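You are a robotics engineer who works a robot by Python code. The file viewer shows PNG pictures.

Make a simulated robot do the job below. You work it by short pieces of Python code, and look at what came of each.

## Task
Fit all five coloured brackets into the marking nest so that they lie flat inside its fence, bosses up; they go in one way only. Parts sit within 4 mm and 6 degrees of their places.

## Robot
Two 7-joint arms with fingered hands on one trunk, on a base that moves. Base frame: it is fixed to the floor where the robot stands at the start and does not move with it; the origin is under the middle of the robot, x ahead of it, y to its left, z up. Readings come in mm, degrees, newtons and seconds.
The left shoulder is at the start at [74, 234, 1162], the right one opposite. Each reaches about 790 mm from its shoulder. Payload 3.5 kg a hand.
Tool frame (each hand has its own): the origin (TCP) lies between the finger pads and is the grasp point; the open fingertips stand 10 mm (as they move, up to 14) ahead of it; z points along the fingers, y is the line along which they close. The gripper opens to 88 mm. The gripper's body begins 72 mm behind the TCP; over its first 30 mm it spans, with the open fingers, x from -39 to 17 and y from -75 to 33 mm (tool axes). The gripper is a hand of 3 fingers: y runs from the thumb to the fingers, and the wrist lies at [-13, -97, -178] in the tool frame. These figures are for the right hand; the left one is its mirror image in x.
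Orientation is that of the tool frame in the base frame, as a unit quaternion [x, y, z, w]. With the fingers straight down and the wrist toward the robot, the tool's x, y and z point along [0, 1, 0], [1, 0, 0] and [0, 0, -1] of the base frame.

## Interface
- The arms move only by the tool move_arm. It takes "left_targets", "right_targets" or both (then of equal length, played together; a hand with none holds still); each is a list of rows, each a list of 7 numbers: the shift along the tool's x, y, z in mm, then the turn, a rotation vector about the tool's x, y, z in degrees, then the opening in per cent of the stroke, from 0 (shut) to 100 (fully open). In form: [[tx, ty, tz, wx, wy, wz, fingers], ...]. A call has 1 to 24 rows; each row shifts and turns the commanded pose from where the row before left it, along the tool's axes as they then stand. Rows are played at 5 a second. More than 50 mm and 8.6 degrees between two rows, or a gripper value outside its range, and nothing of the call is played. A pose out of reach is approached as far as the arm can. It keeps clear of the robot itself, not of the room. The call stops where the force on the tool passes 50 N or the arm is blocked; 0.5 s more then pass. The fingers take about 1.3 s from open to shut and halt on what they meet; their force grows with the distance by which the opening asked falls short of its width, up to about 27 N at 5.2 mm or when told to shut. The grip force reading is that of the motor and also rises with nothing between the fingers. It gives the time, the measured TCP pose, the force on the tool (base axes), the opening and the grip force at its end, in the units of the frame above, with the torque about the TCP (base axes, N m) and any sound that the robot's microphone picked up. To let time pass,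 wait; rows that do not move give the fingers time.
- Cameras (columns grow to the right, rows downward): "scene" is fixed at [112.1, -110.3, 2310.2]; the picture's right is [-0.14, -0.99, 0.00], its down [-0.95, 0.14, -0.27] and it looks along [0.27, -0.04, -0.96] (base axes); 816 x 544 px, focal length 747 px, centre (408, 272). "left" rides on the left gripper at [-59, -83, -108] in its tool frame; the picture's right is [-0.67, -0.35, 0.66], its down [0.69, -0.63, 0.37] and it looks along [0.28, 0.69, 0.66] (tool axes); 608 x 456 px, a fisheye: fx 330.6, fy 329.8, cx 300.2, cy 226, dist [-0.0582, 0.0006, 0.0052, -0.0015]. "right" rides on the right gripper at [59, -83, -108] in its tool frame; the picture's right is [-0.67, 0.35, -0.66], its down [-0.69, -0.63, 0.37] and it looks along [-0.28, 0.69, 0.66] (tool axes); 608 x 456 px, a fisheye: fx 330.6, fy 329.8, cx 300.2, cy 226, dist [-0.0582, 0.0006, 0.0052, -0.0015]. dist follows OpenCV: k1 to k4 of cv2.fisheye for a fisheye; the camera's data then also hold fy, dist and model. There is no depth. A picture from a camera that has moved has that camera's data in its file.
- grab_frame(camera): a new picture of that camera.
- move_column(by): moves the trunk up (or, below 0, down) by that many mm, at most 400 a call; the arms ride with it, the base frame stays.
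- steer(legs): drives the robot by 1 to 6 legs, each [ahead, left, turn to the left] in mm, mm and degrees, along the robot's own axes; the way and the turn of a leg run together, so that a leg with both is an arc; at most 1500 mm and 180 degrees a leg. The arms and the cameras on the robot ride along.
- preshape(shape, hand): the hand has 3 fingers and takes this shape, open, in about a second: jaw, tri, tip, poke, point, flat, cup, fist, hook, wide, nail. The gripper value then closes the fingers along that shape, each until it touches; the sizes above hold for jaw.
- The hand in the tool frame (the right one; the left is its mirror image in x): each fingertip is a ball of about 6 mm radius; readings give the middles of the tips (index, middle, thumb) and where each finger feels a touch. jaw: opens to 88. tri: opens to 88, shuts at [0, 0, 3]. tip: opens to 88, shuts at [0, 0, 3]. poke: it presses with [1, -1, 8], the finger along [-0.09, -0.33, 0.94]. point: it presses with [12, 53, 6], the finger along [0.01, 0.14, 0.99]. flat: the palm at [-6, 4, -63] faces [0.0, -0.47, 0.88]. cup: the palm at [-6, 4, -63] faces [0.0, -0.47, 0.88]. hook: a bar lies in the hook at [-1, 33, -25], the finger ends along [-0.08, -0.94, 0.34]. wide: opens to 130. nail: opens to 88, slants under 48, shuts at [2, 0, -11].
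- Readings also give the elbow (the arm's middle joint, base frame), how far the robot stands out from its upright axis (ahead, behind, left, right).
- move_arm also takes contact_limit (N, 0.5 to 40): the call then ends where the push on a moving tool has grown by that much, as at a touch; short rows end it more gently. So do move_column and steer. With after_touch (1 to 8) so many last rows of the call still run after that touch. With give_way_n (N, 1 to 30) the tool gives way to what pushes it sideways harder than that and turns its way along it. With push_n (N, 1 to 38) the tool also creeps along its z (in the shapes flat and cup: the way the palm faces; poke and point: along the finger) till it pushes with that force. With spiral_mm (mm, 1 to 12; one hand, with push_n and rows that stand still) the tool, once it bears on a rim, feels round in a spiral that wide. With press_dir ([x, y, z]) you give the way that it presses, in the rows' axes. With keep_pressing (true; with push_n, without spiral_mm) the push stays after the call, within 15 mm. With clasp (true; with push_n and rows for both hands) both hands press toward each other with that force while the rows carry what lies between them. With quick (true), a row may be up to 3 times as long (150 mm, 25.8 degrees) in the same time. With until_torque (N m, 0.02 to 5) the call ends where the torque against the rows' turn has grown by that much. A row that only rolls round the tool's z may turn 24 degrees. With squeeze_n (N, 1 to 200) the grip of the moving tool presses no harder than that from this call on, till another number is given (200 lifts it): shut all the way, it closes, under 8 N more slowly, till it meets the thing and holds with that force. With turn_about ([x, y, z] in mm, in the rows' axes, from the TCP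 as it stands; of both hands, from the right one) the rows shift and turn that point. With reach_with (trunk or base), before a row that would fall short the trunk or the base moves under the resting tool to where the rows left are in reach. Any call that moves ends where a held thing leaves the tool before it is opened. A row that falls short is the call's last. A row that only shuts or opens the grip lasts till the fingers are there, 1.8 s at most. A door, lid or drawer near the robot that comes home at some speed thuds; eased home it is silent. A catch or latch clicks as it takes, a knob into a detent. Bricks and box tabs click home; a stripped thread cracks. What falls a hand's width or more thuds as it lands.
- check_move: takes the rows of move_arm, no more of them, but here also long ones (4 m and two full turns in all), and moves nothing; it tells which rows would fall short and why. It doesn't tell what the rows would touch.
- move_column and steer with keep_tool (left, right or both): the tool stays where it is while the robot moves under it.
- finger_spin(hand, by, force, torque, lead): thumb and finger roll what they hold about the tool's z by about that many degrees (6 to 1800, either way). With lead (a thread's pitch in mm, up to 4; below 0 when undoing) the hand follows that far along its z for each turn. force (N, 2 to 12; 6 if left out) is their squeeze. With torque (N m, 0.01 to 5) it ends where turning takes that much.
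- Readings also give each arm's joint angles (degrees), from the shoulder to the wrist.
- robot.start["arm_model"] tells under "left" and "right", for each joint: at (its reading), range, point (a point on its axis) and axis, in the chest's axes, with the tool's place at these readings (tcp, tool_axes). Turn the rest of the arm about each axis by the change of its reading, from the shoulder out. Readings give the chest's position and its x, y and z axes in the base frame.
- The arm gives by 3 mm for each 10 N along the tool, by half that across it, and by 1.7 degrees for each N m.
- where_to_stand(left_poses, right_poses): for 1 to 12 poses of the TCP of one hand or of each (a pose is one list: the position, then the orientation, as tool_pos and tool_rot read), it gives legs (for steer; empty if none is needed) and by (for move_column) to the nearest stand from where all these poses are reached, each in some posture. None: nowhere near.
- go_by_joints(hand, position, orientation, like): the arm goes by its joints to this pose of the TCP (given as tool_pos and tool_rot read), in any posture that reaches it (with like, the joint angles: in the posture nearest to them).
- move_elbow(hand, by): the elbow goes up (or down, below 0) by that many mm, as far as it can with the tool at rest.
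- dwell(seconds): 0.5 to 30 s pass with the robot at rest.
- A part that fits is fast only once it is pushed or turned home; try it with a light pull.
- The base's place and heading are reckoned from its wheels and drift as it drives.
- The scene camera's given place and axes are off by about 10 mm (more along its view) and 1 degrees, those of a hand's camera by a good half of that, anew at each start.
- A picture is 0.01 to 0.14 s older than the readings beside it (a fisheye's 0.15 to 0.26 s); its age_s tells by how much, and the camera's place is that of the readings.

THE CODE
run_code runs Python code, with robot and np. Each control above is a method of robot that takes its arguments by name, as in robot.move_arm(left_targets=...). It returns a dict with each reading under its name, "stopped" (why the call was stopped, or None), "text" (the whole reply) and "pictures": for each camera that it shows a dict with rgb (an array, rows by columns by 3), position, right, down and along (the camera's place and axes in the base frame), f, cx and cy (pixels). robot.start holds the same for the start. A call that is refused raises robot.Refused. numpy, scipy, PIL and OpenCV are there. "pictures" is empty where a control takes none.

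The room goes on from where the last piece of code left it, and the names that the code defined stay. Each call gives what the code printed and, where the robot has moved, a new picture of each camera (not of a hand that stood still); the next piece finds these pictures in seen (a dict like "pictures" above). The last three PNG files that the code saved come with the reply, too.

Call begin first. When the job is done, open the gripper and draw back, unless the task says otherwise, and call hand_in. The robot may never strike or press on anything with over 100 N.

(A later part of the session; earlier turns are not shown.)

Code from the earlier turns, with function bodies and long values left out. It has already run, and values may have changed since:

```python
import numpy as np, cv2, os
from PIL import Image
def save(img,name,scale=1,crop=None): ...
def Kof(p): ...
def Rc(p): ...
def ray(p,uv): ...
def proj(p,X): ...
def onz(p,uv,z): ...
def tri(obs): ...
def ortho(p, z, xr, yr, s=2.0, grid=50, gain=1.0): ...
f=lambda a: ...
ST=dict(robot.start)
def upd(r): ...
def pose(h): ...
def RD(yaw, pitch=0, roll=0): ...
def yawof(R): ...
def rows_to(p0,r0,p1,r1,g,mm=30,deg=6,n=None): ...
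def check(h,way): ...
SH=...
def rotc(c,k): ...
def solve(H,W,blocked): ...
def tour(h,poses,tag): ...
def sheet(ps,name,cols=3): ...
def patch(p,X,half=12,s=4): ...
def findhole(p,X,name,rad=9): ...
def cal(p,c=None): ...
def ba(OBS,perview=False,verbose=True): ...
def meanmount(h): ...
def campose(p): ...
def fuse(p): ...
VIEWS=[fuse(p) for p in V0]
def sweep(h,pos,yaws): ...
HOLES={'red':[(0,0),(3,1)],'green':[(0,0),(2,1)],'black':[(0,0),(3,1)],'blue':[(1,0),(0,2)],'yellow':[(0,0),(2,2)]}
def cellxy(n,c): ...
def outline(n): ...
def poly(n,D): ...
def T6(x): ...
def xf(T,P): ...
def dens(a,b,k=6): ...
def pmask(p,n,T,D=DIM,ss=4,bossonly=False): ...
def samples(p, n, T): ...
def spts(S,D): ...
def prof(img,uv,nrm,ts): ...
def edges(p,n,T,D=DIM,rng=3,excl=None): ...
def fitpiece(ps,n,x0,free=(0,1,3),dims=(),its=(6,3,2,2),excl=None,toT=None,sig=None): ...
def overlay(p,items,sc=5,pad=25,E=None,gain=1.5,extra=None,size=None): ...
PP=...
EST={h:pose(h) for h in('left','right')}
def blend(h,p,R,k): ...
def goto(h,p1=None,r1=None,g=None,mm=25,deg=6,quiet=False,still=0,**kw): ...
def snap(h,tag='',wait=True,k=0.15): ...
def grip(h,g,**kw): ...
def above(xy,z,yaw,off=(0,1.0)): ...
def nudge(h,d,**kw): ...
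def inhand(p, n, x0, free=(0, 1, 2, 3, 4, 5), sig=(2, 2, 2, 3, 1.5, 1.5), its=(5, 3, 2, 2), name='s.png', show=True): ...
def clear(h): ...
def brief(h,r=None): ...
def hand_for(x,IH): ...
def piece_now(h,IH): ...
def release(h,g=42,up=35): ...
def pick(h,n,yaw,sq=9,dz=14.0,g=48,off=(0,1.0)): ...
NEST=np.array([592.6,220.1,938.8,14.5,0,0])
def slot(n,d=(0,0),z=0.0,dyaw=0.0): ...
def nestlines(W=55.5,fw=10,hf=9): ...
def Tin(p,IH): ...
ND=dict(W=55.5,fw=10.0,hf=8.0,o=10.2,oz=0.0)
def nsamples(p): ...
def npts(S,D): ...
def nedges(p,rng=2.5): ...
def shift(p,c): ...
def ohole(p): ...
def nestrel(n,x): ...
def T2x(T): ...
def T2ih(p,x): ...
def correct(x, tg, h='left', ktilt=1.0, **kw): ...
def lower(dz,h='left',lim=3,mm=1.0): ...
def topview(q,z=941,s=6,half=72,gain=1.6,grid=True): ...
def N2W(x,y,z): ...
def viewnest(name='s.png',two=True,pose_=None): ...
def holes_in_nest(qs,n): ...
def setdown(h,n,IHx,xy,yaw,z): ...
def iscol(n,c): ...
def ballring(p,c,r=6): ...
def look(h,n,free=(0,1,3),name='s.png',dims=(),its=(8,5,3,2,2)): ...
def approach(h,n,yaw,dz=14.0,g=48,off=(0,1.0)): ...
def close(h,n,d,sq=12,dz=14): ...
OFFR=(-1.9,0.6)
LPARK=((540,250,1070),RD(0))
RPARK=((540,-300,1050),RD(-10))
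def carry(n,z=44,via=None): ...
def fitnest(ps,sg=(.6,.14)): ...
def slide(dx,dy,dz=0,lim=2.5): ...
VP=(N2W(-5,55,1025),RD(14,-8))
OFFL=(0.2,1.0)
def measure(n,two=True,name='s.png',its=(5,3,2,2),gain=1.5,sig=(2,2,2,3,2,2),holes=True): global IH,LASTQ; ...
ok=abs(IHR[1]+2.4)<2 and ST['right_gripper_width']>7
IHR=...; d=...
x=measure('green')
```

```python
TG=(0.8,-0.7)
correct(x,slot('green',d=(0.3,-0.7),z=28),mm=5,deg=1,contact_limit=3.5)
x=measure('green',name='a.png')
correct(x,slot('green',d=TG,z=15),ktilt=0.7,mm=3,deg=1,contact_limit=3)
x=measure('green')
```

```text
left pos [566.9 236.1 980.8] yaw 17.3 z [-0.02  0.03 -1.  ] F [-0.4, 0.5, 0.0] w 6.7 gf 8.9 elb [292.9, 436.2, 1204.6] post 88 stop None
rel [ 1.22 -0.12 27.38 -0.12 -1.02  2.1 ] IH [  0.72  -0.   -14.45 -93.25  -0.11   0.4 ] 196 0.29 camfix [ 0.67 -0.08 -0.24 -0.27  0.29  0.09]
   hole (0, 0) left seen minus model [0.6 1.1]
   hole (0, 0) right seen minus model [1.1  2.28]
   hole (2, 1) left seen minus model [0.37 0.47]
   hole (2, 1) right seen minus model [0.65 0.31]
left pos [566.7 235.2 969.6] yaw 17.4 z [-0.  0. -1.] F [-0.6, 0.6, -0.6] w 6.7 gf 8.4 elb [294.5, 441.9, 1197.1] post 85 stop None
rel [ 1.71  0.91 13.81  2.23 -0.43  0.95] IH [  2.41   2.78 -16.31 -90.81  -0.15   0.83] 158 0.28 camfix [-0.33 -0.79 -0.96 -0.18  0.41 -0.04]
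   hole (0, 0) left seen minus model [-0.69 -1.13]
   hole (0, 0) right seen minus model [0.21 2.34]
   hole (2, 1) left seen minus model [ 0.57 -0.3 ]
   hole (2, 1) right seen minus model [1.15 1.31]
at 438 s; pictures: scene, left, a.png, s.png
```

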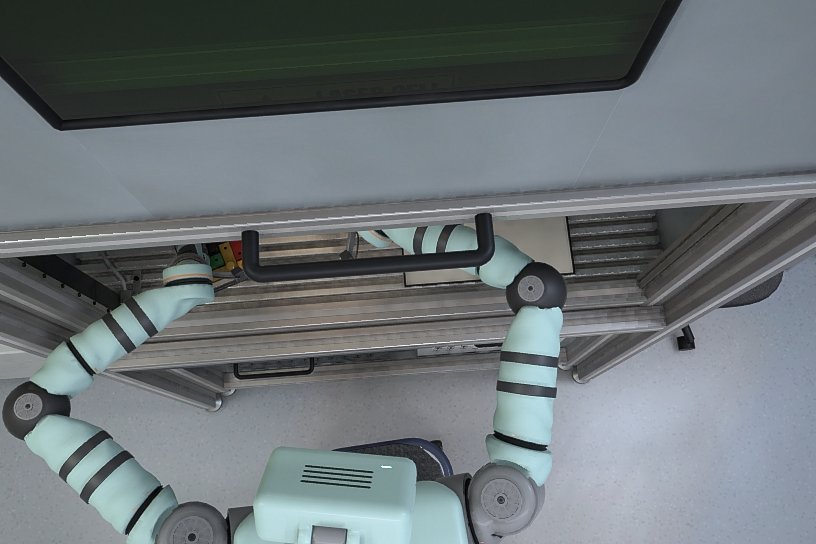

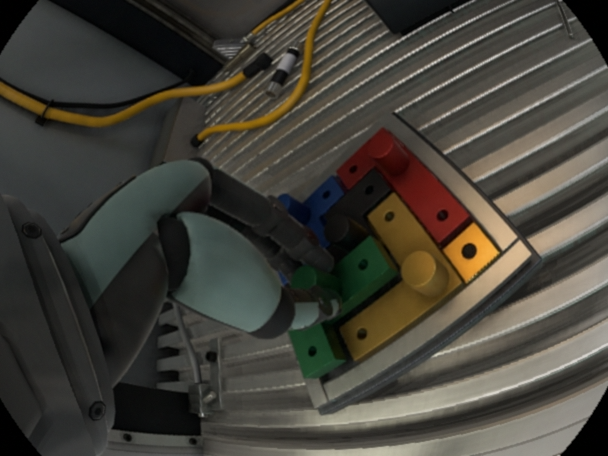

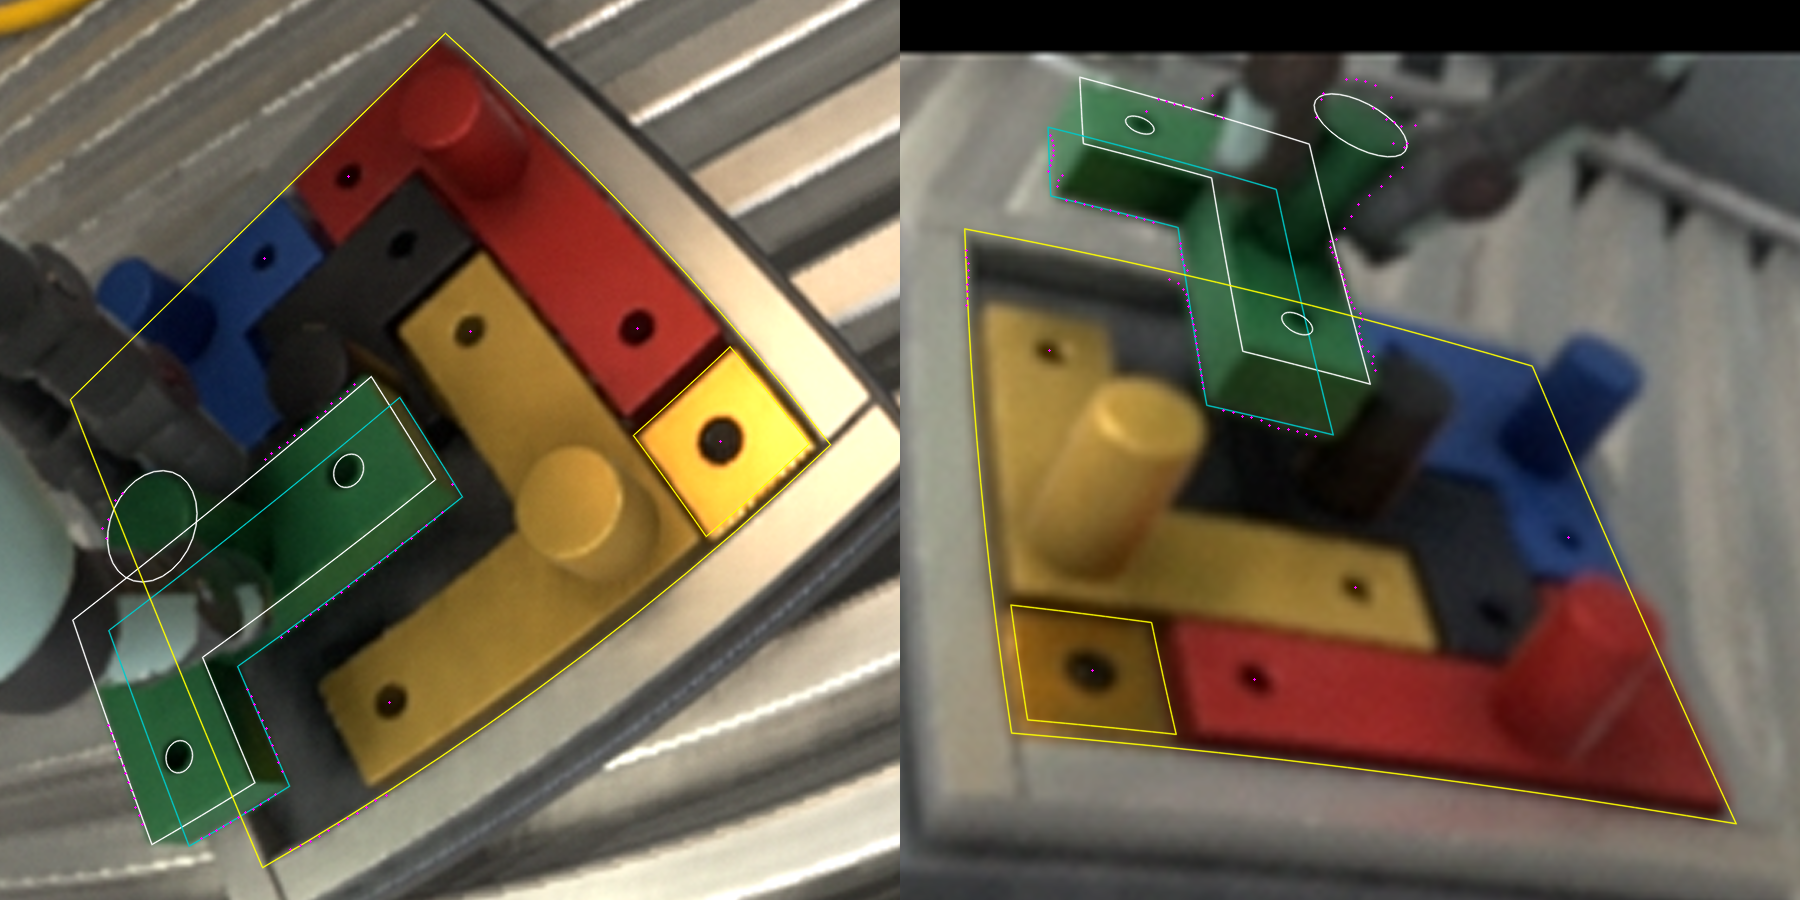

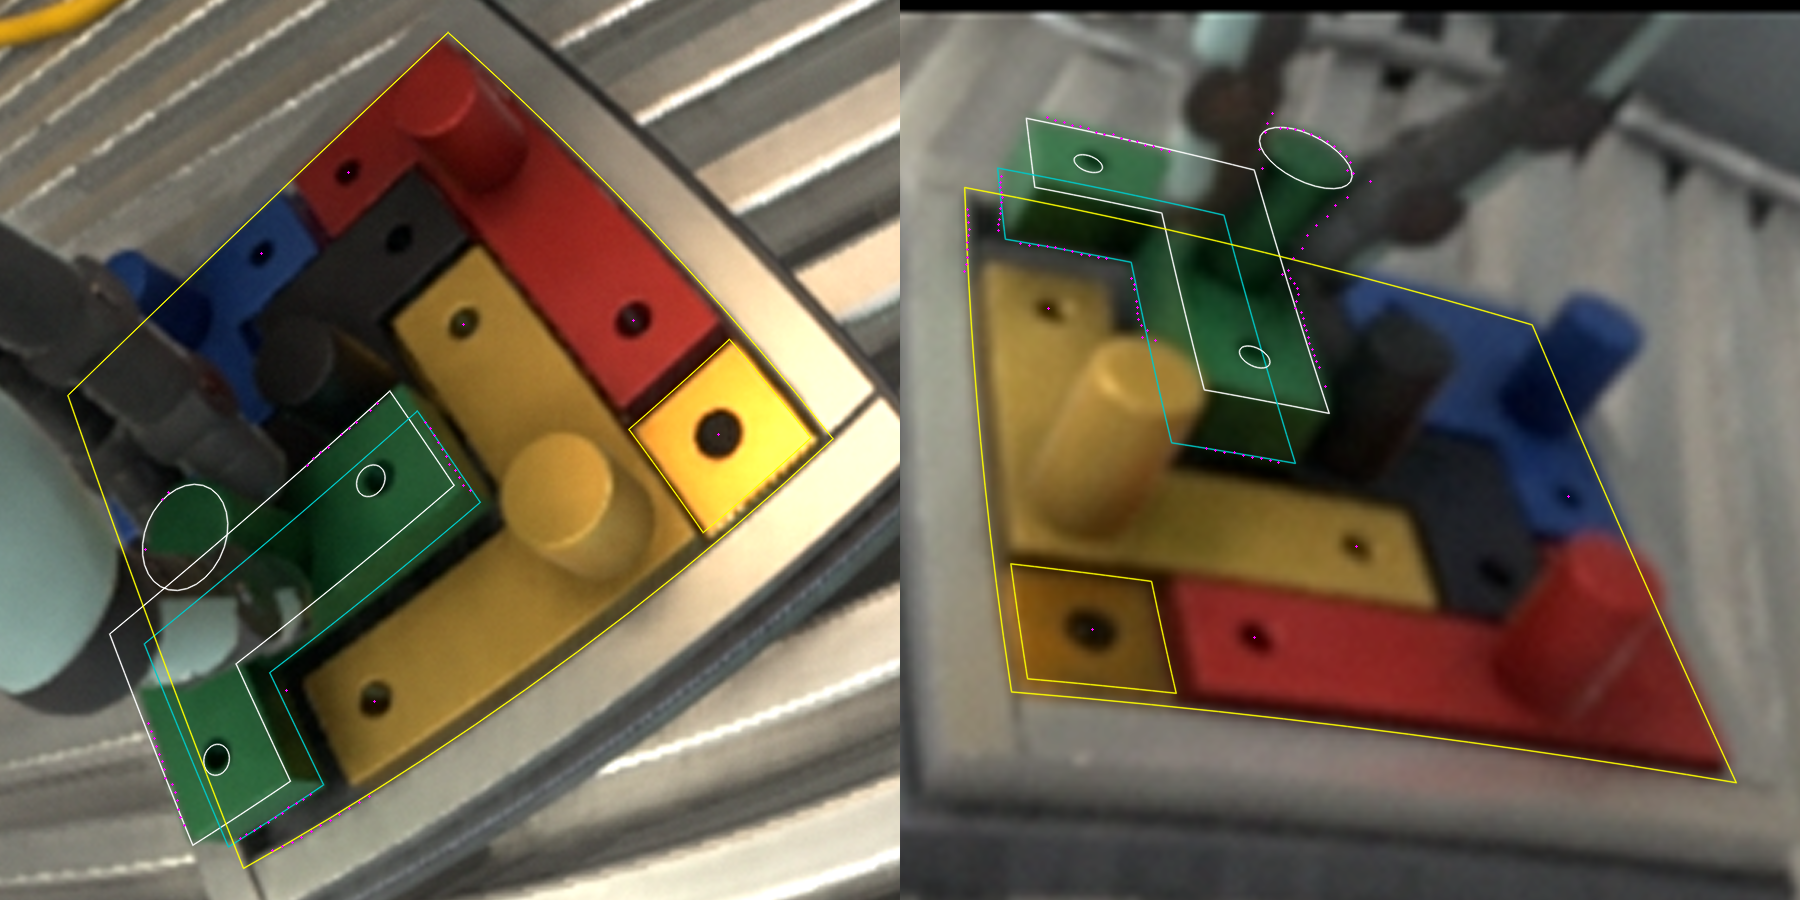

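```python
print(ST['left_fingertips'],ST.get('left_touch'),ST['left_finger_force'])
gl=[cal(v) for v in VIEWS if v['hand']=='left' and v['tag']=='green'][-3:]
ims=[]
for q in gl:
    T=Tin(q,[0.8,0,-14.4,-93,0,0]); print([findhole(q,xf(T,np.r_[cellxy('green',hc),0])[0],'green',rad=4)[0] for hc in HOLES['green']])
    ims.append(cv2.resize(np.clip(q['rgb'][220:390,270:410]*2.0,0,255).astype(np.uint8),None,fx=4.3,fy=4.3,interpolation=cv2.INTER_CUBIC))
sheet(ims,'a.png')
qs=LASTQ
for hc in HOLES['green']:
    X=xf(T6(x),np.r_[cellxy('green',hc),0])[0]; o=[(q,findhole(q,X,'green',rad=4)[0]) for q in qs]; P,e=tri(o)
    X0=xf(T6(slot('green')),np.r_[cellxy('green',hc),0])[0]; print(hc,T6(NEST)[1].inv().apply(P-X0),e,[u[1] for u in o])
save(np.clip(qs[1]['rgb']*2.0,0,255).astype(np.uint8),'s.png',9,(55,0,185,100))
```

```text
[[-7.0, 8.4, 4.5], [6.3, 10.4, 4.6], [-0.2, -10.9, 3.0]] [[-3.4, 6.1, 3.5], [4.7, 8.4, 2.8], [0.0, -7.3, 3.1]] 8.1
[array([361.71, 263.29]), array([313.47, 350.86])]
[array([362.21, 264.59]), array([311.88, 351.12])]
[array([362.26, 264.82]), array([311.8 , 351.11])]
(0, 0) [ 0.44 -0.98 15.89] [0.1, 0.1] [array([362.29, 264.81]), array([117.84,  51.76])]
(2, 1) [ 1.04 -1.02 15.47] [0.1, 0.1] [array([311.8 , 351.11]), array([93.04, 22.68])]
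at 438 s; pictures: a.png, s.png
```

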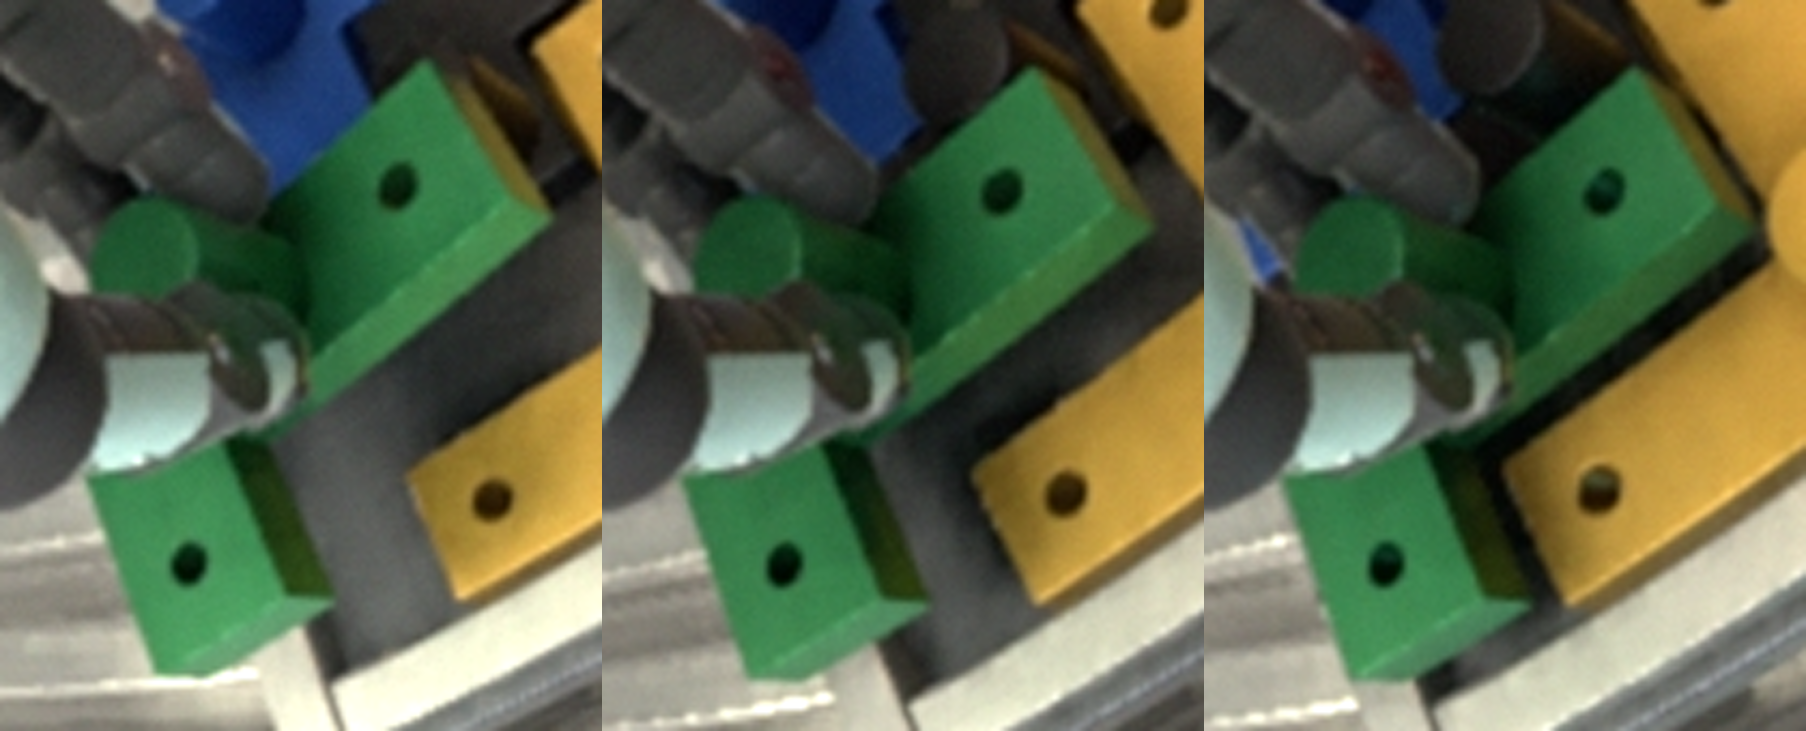

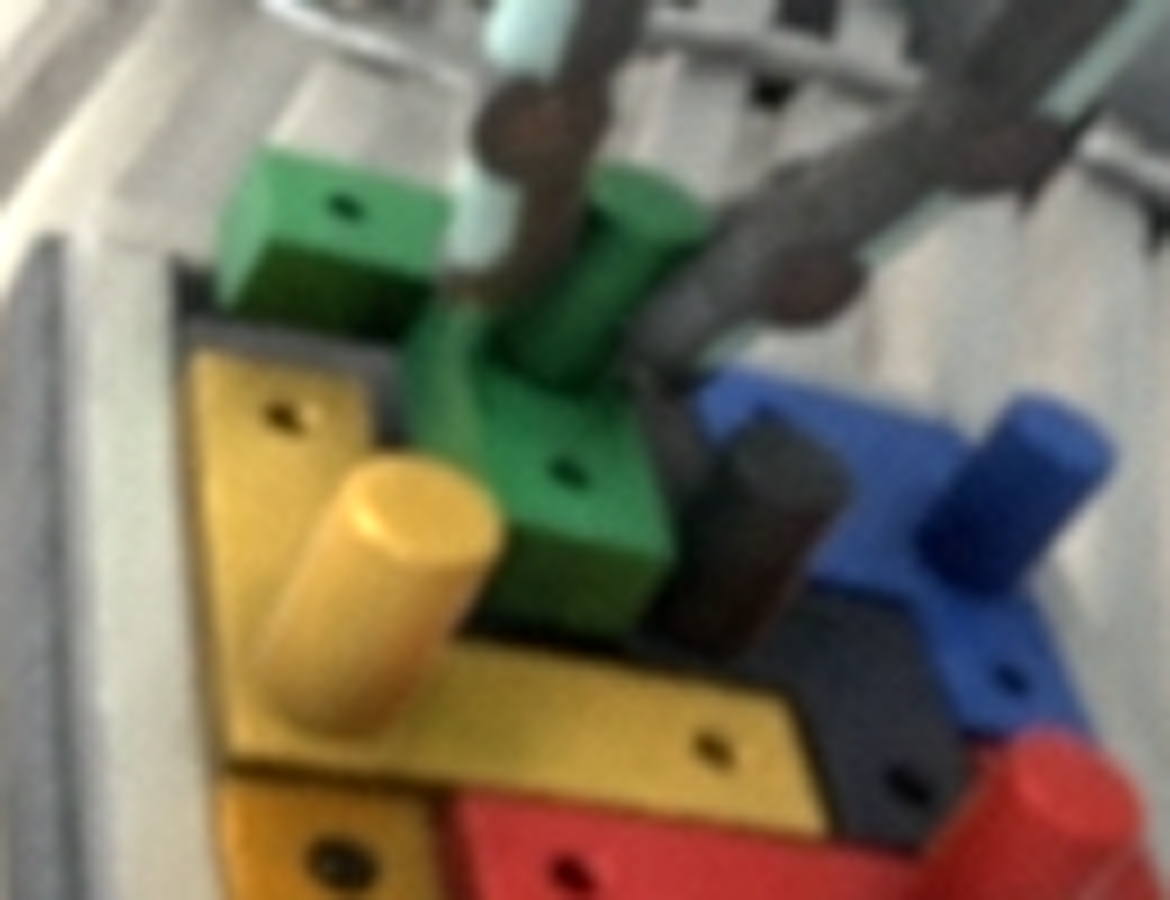

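```python
slide(0.1,0.2)
lower(16,lim=2.5,mm=0.8)
def holecheck(n):
    ps=[snap('left',n),snap('right','obs',wait=False)]; qs,C,E,mad=fitnest(ps)
    holes_in_nest(qs,n)
    a=cv2.resize(np.clip(qs[0]['rgb'][130:430,240:540]*1.8,0,255).astype(np.uint8),None,fx=3,fy=3,interpolation=cv2.INTER_CUBIC)
    b=cv2.resize(np.clip(qs[1]['rgb'][0:150,50:200]*1.8,0,255).astype(np.uint8),None,fx=6,fy=6,interpolation=cv2.INTER_CUBIC)
    sheet([a,b],'s.png',2); return qs
qs=holecheck('green'); print(ST['left_fingertips'],ST.get('left_touch'))
```

```text
left pos [566.8 235.2 969.7] yaw 17.4 z [-0.  0. -1.] F [-0.2, -1.4, -1.3] w 6.7 gf 8.2 elb [294.5, 441.9, 1197.1] post 85 stop None
  ! off by 3.4 mm 0.1 deg stopped in row 20 (left hand): the force on the tool changed by as much as was asked; the commanded pose now lies on the row's line, as far along as the tool got
left pos [565.7 234.9 956.5] yaw 17.4 z [-0.  0. -1.] F [0.2, 0.5, -0.5] w 9.1 gf 12.0 elb [294.1, 442.2, 1190.9] post 85 stop stopped in row 20 (left hand): the force on the tool changed by as much as was asked; the commanded pose now lies on the row's line, as far along as the tool got
   went down 12.7
green (0, 0) offset [ 1.05 -0.36]
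green (2, 1) 3d offset [ 1.35 -0.53  1.28] [0.1, 0.1]
[[-6.7, 8.6, 3.0], [7.7, 10.5, 3.4], [0.0, -11.3, 1.2]] [[-4.8, 5.9, 2.6], [4.5, 7.1, 2.7], [0.7, -6.5, 2.2]]
at 443 s; pictures: scene, left, s.png
```

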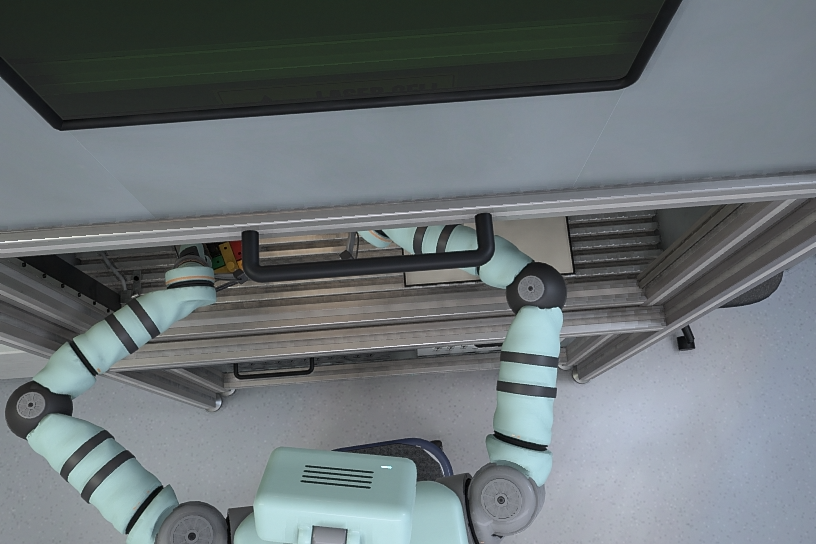

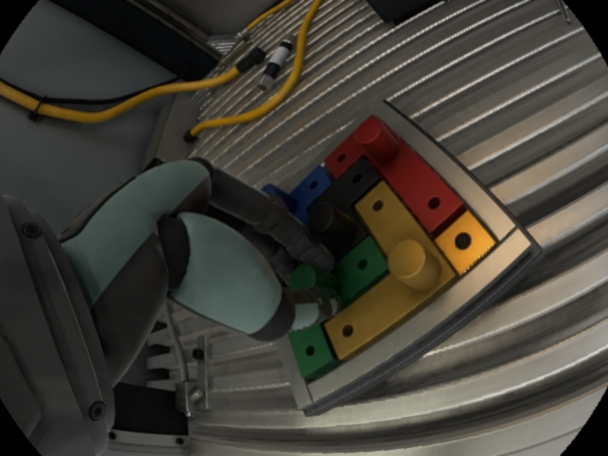

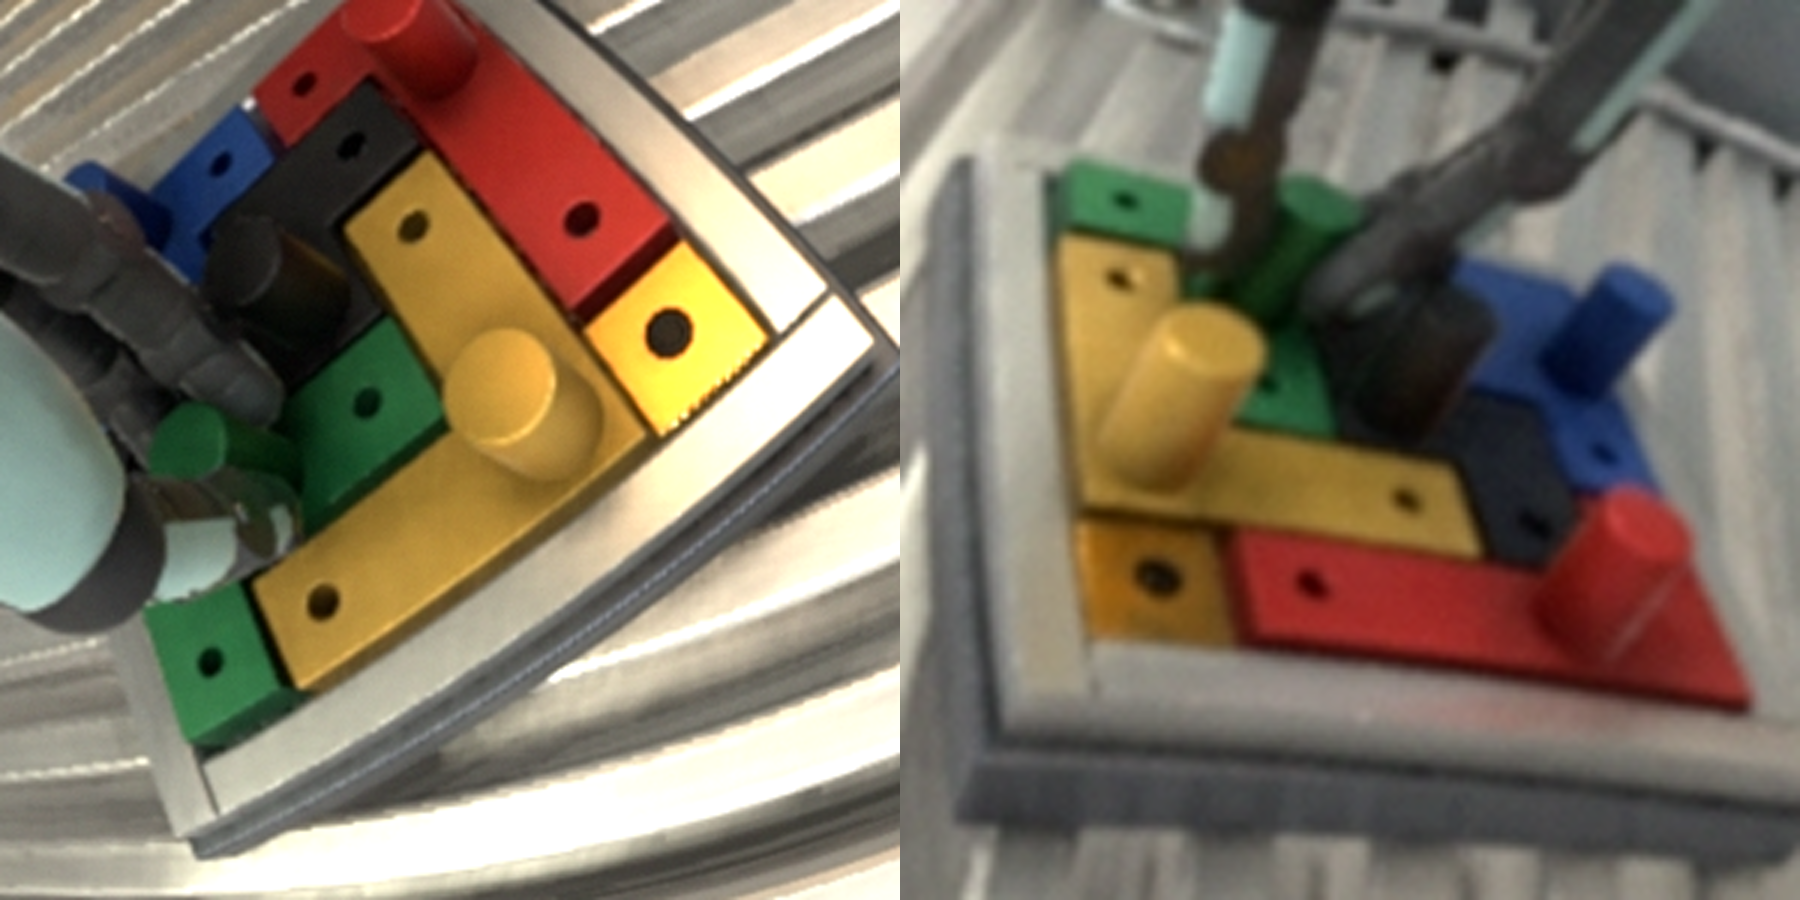

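```python
slide(-0.5,0.5)
grip('left',24); upd(robot.dwell(seconds=0.8)); print(ST['left_fingertips'],ST.get('left_touch'))
goto('left',EST['left'][0]+[0,0,45],mm=4,contact_limit=3)
qs=viewnest(pose_=VP)
for n in SH: holes_in_nest(qs,n)
```

```text
left pos [564.7 236.9 957.1] yaw 17.4 z [-0.  0. -1.] F [0.4, -0.7, -0.2] w 9.1 gf 11.9 elb [291.3, 439.9, 1192.9] post 88 stop None
left w 19.6 gf 0.0 tips [[-8.0, 15.6, 3.0], [9.0, 15.7, 2.7], [-0.2, -16.7, 2.9]] F [-0.2, 0.0, 0.3] None {}
[[-8.0, 15.6, 3.0], [9.0, 15.7, 2.7], [-0.2, -16.7, 2.9]] [[-5.1, 6.3, 2.9], [4.9, 7.9, 3.6], [-0.1, -7.2, 1.3]]
left pos [ 565.3  236.3 1000. ] yaw 17.4 z [-0.  0. -1.] F [-0.1, 0.1, -0.4] w 19.8 gf 0.0 elb [286.8, 442.3, 1210.3] post 89 stop None
left pos [ 574.1  271.2 1023.6] yaw 14.2 z [-0.14 -0.03 -0.99] F [0.2, 0.0, 0.2] w 19.8 gf 0.1 elb [276.5, 447.8, 1220.9] post 75 stop None
red (0, 0) 3d offset [ 0.46 -0.71 -0.17] [0.1, 0.1]
red (3, 1) offset [ 0.5  -0.66]
green (0, 0) offset [0.25 0.63]
green (2, 1) 3d offset [0.62 0.77 0.31] [0.1, 0.1]
black (0, 0) offset [ 0.94 -0.68]
black (3, 1) 3d offset [ 1.1  -0.44  0.1 ] [0.1, 0.1]
blue (1, 0) 3d offset [0.42 0.84 0.28] [0.0, 0.0]
blue (0, 2) offset [0.47 0.97]
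yellow (0, 0) 3d offset [-0.71 -0.89 -0.01] [0.0, 0.0]
yellow (2, 2) 3d offset [-0.63 -0.73  0.11] [0.1, 0.1]
at 450 s; pictures: scene, left, s.png
```

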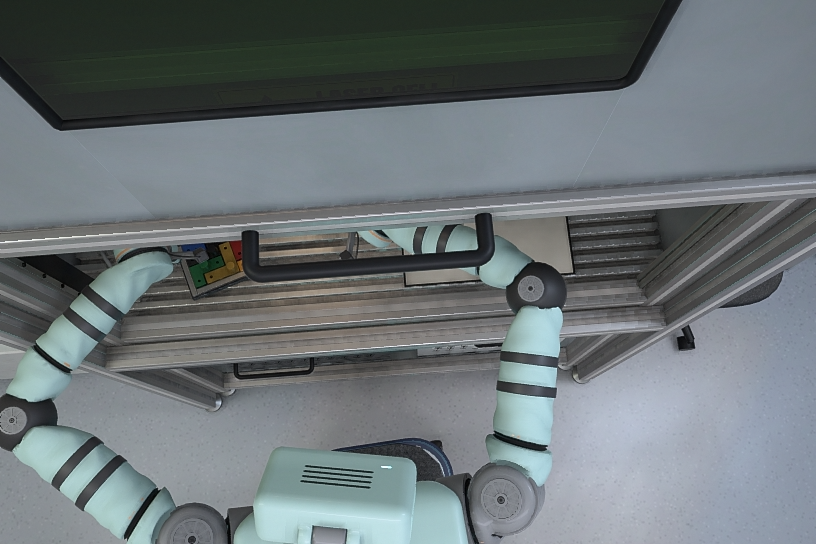

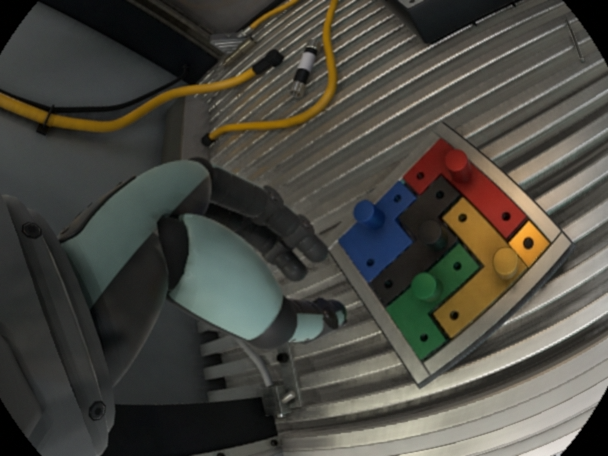

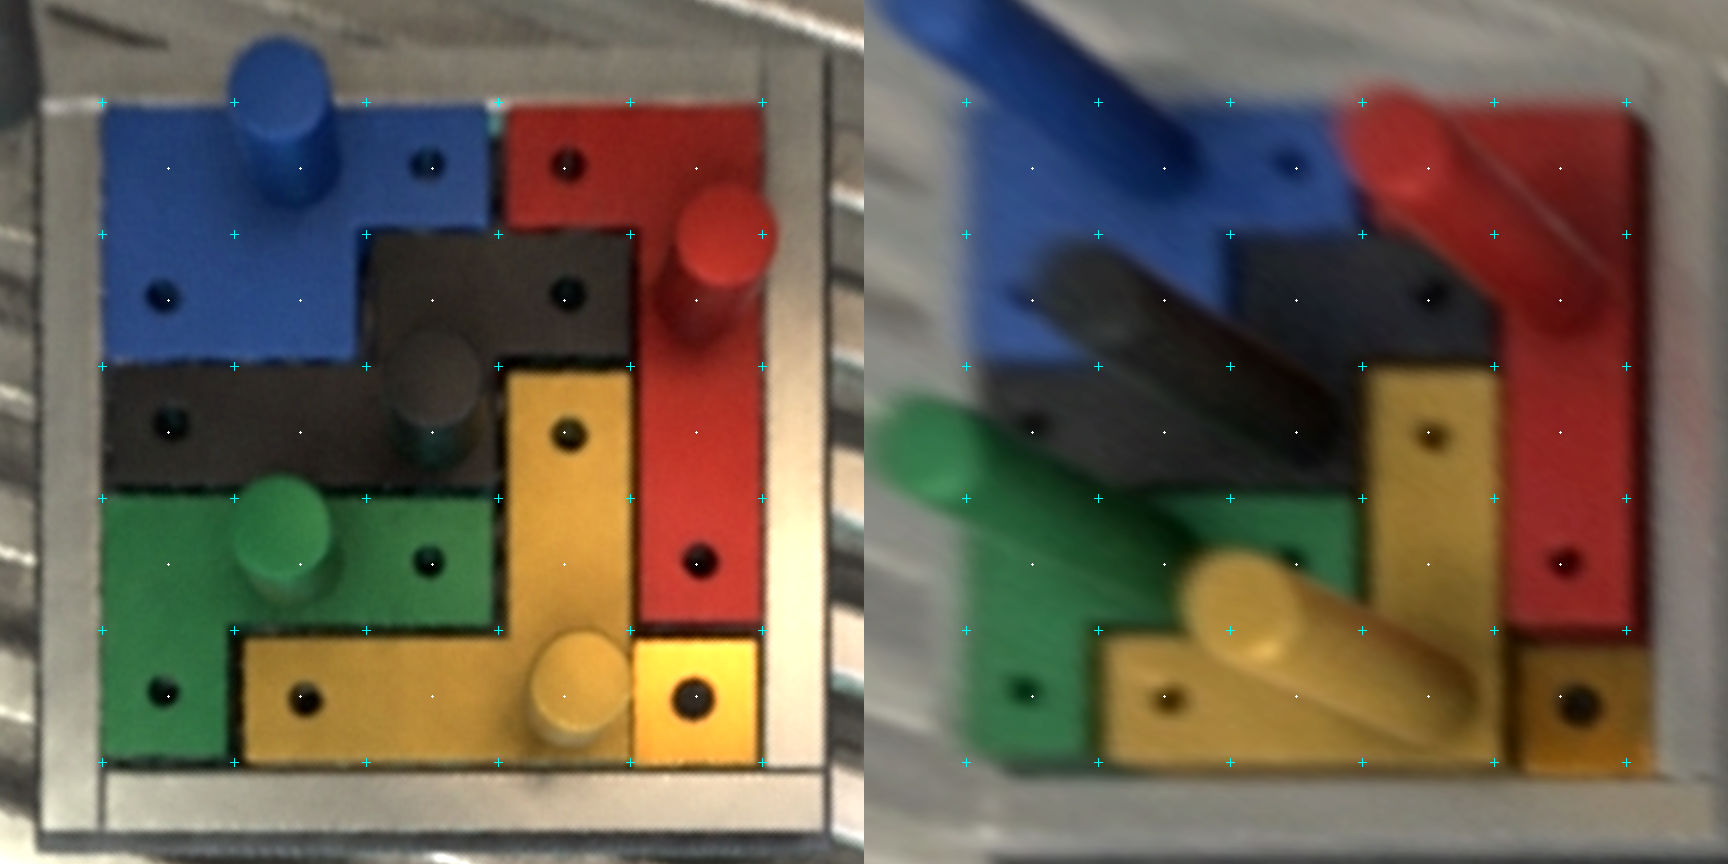

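```python
goto('right',(580,-110,1060),RD(15))
goto('right',(490,-202,1180),RD(0),g=100)
goto('left',(520,235,1090),RD(5))
goto('left',(455,200,1160),RD(0),g=100)
upd(robot.dwell(seconds=5))
p=snap('left','final'); qs,C,E,mad=fitnest([p]); print('camera fix',C)
for n in SH: holes_in_nest(qs,n)
Image.fromarray(topview(qs[0])).save('s.png')
pr=snap('right','final',wait=False)
sheet([ortho(cal(VIEWS[0]),925,(430,850),(-250,330),1.5,gain=1.4),ortho(p,925,(430,850),(-250,330),1.5,gain=1.4)],'a.png',2)
print(ST['left_gripper_width'],ST['right_gripper_width'])
```

```text
right pos [ 580.5 -108.9 1058.7] yaw 15.0 z [-0.  0. -1.] F [0.0, -0.2, -0.2] w 38.2 gf 0.0 elb [310.8, -369.9, 1296.6] post 218 stop None
right pos [ 488.6 -202.  1179.4] yaw -0.0 z [ 0.  0. -1.] F [-0.6, 0.1, 0.3] w 86.6 gf 0.0 elb [208.5, -442.9, 1340.7] post 204 stop None
left pos [ 519.6  233.8 1090. ] yaw 5.2 z [ 0.  0. -1.] F [-0.5, 0.0, -0.4] w 19.8 gf 0.1 elb [245.6, 467.2, 1246.9] post 109 stop None
left pos [ 456.4  200.4 1158.7] yaw 0.2 z [-0.  0. -1.] F [-0.1, -0.2, -0.3] w 81.2 gf 0.0 elb [228.5, 463.9, 1284.5] post 143 stop None
camera fix [[-0.15 -0.4   0.03 -0.12  0.02  0.01]]
red (0, 0) offset [ 0.47 -0.58]
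red (3, 1) offset [ 0.32 -0.77]
green (0, 0) offset [0.61 0.73]
green (2, 1) offset [0.81 0.88]
black (0, 0) offset [ 0.52 -0.98]
black (3, 1) offset [ 1.41 -1.05]
blue (1, 0) offset [0.51 0.49]
blue (0, 2) offset [0.44 1.  ]
yellow (0, 0) offset [-0.61 -0.79]
yellow (2, 2) offset [-0.58 -0.71]
81.2 86.6
at 466 s; pictures: scene, right, left, s.png, a.png
```

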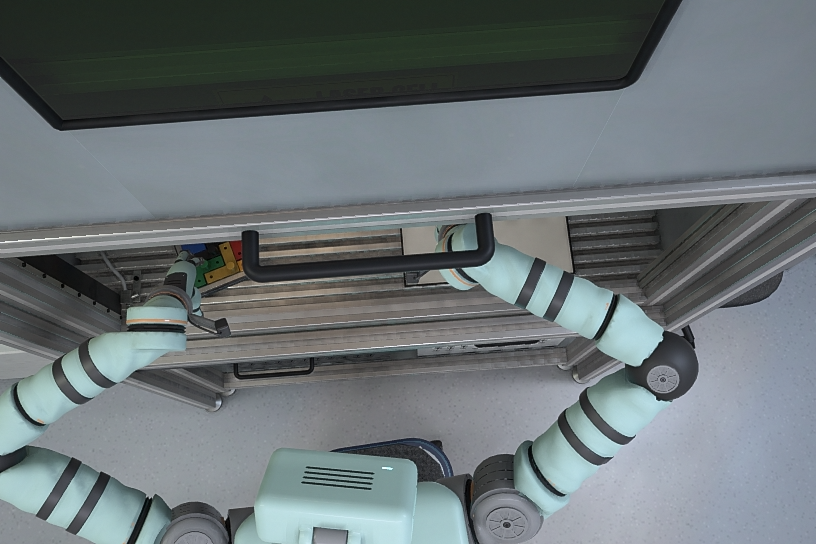

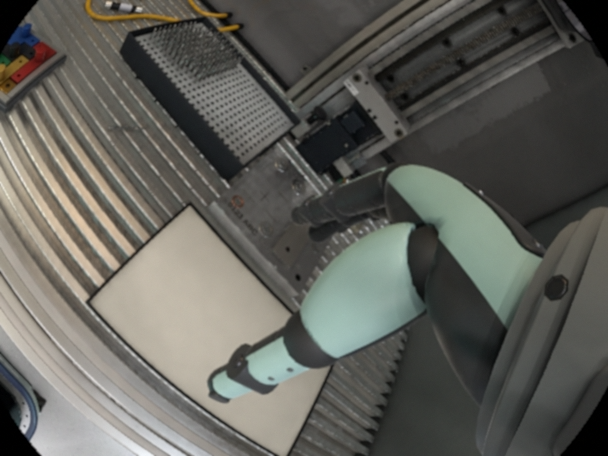

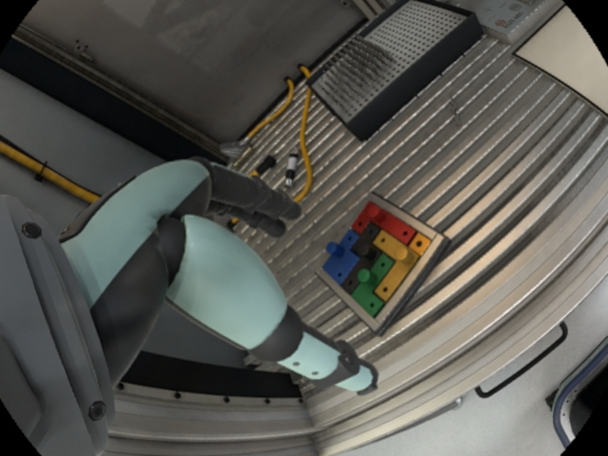

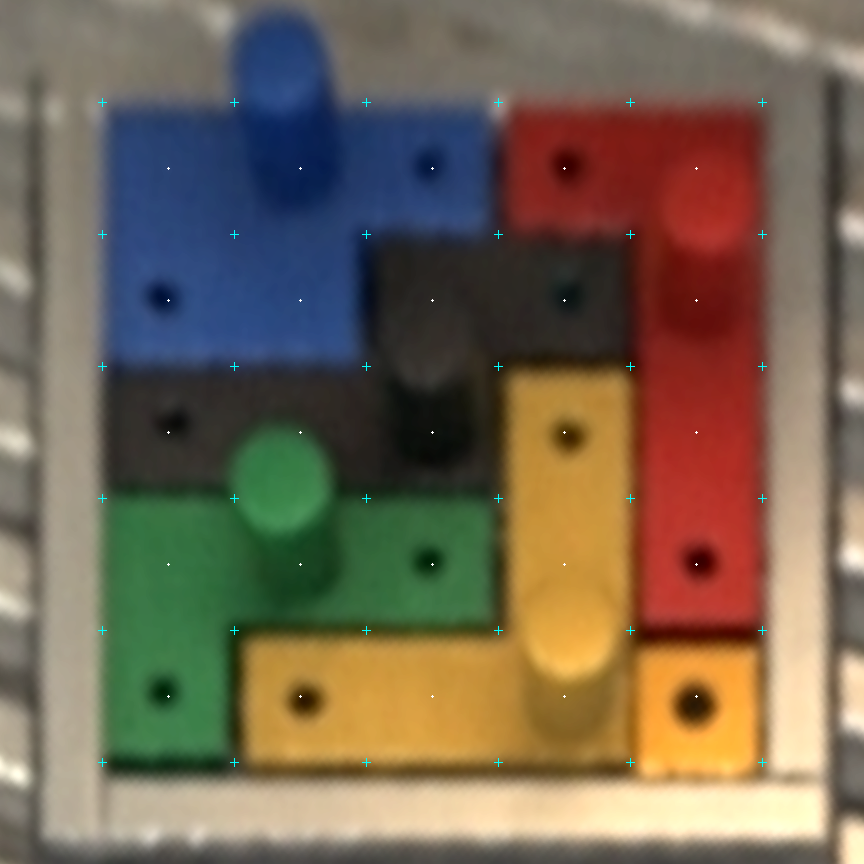

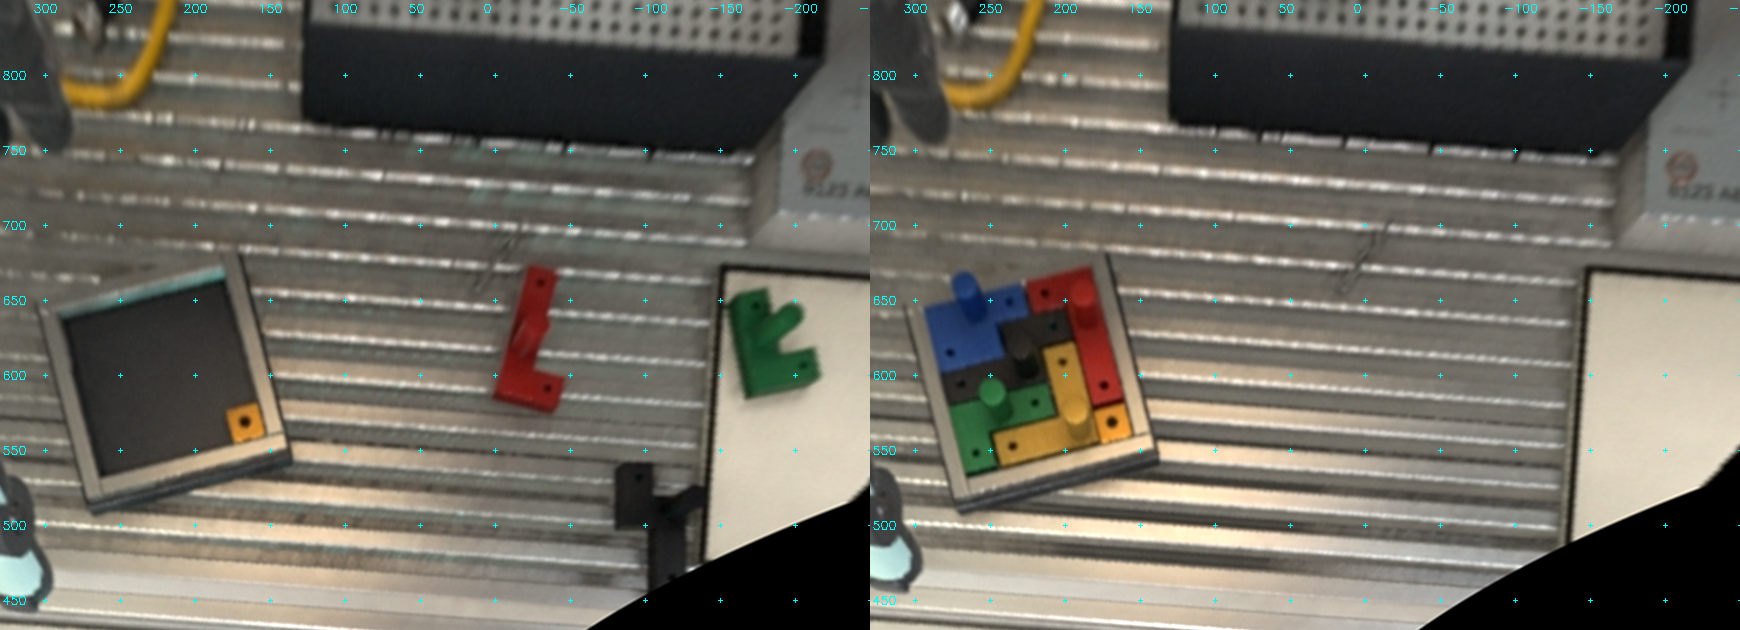

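Request:
hand_in()

```text
Handed in.
```

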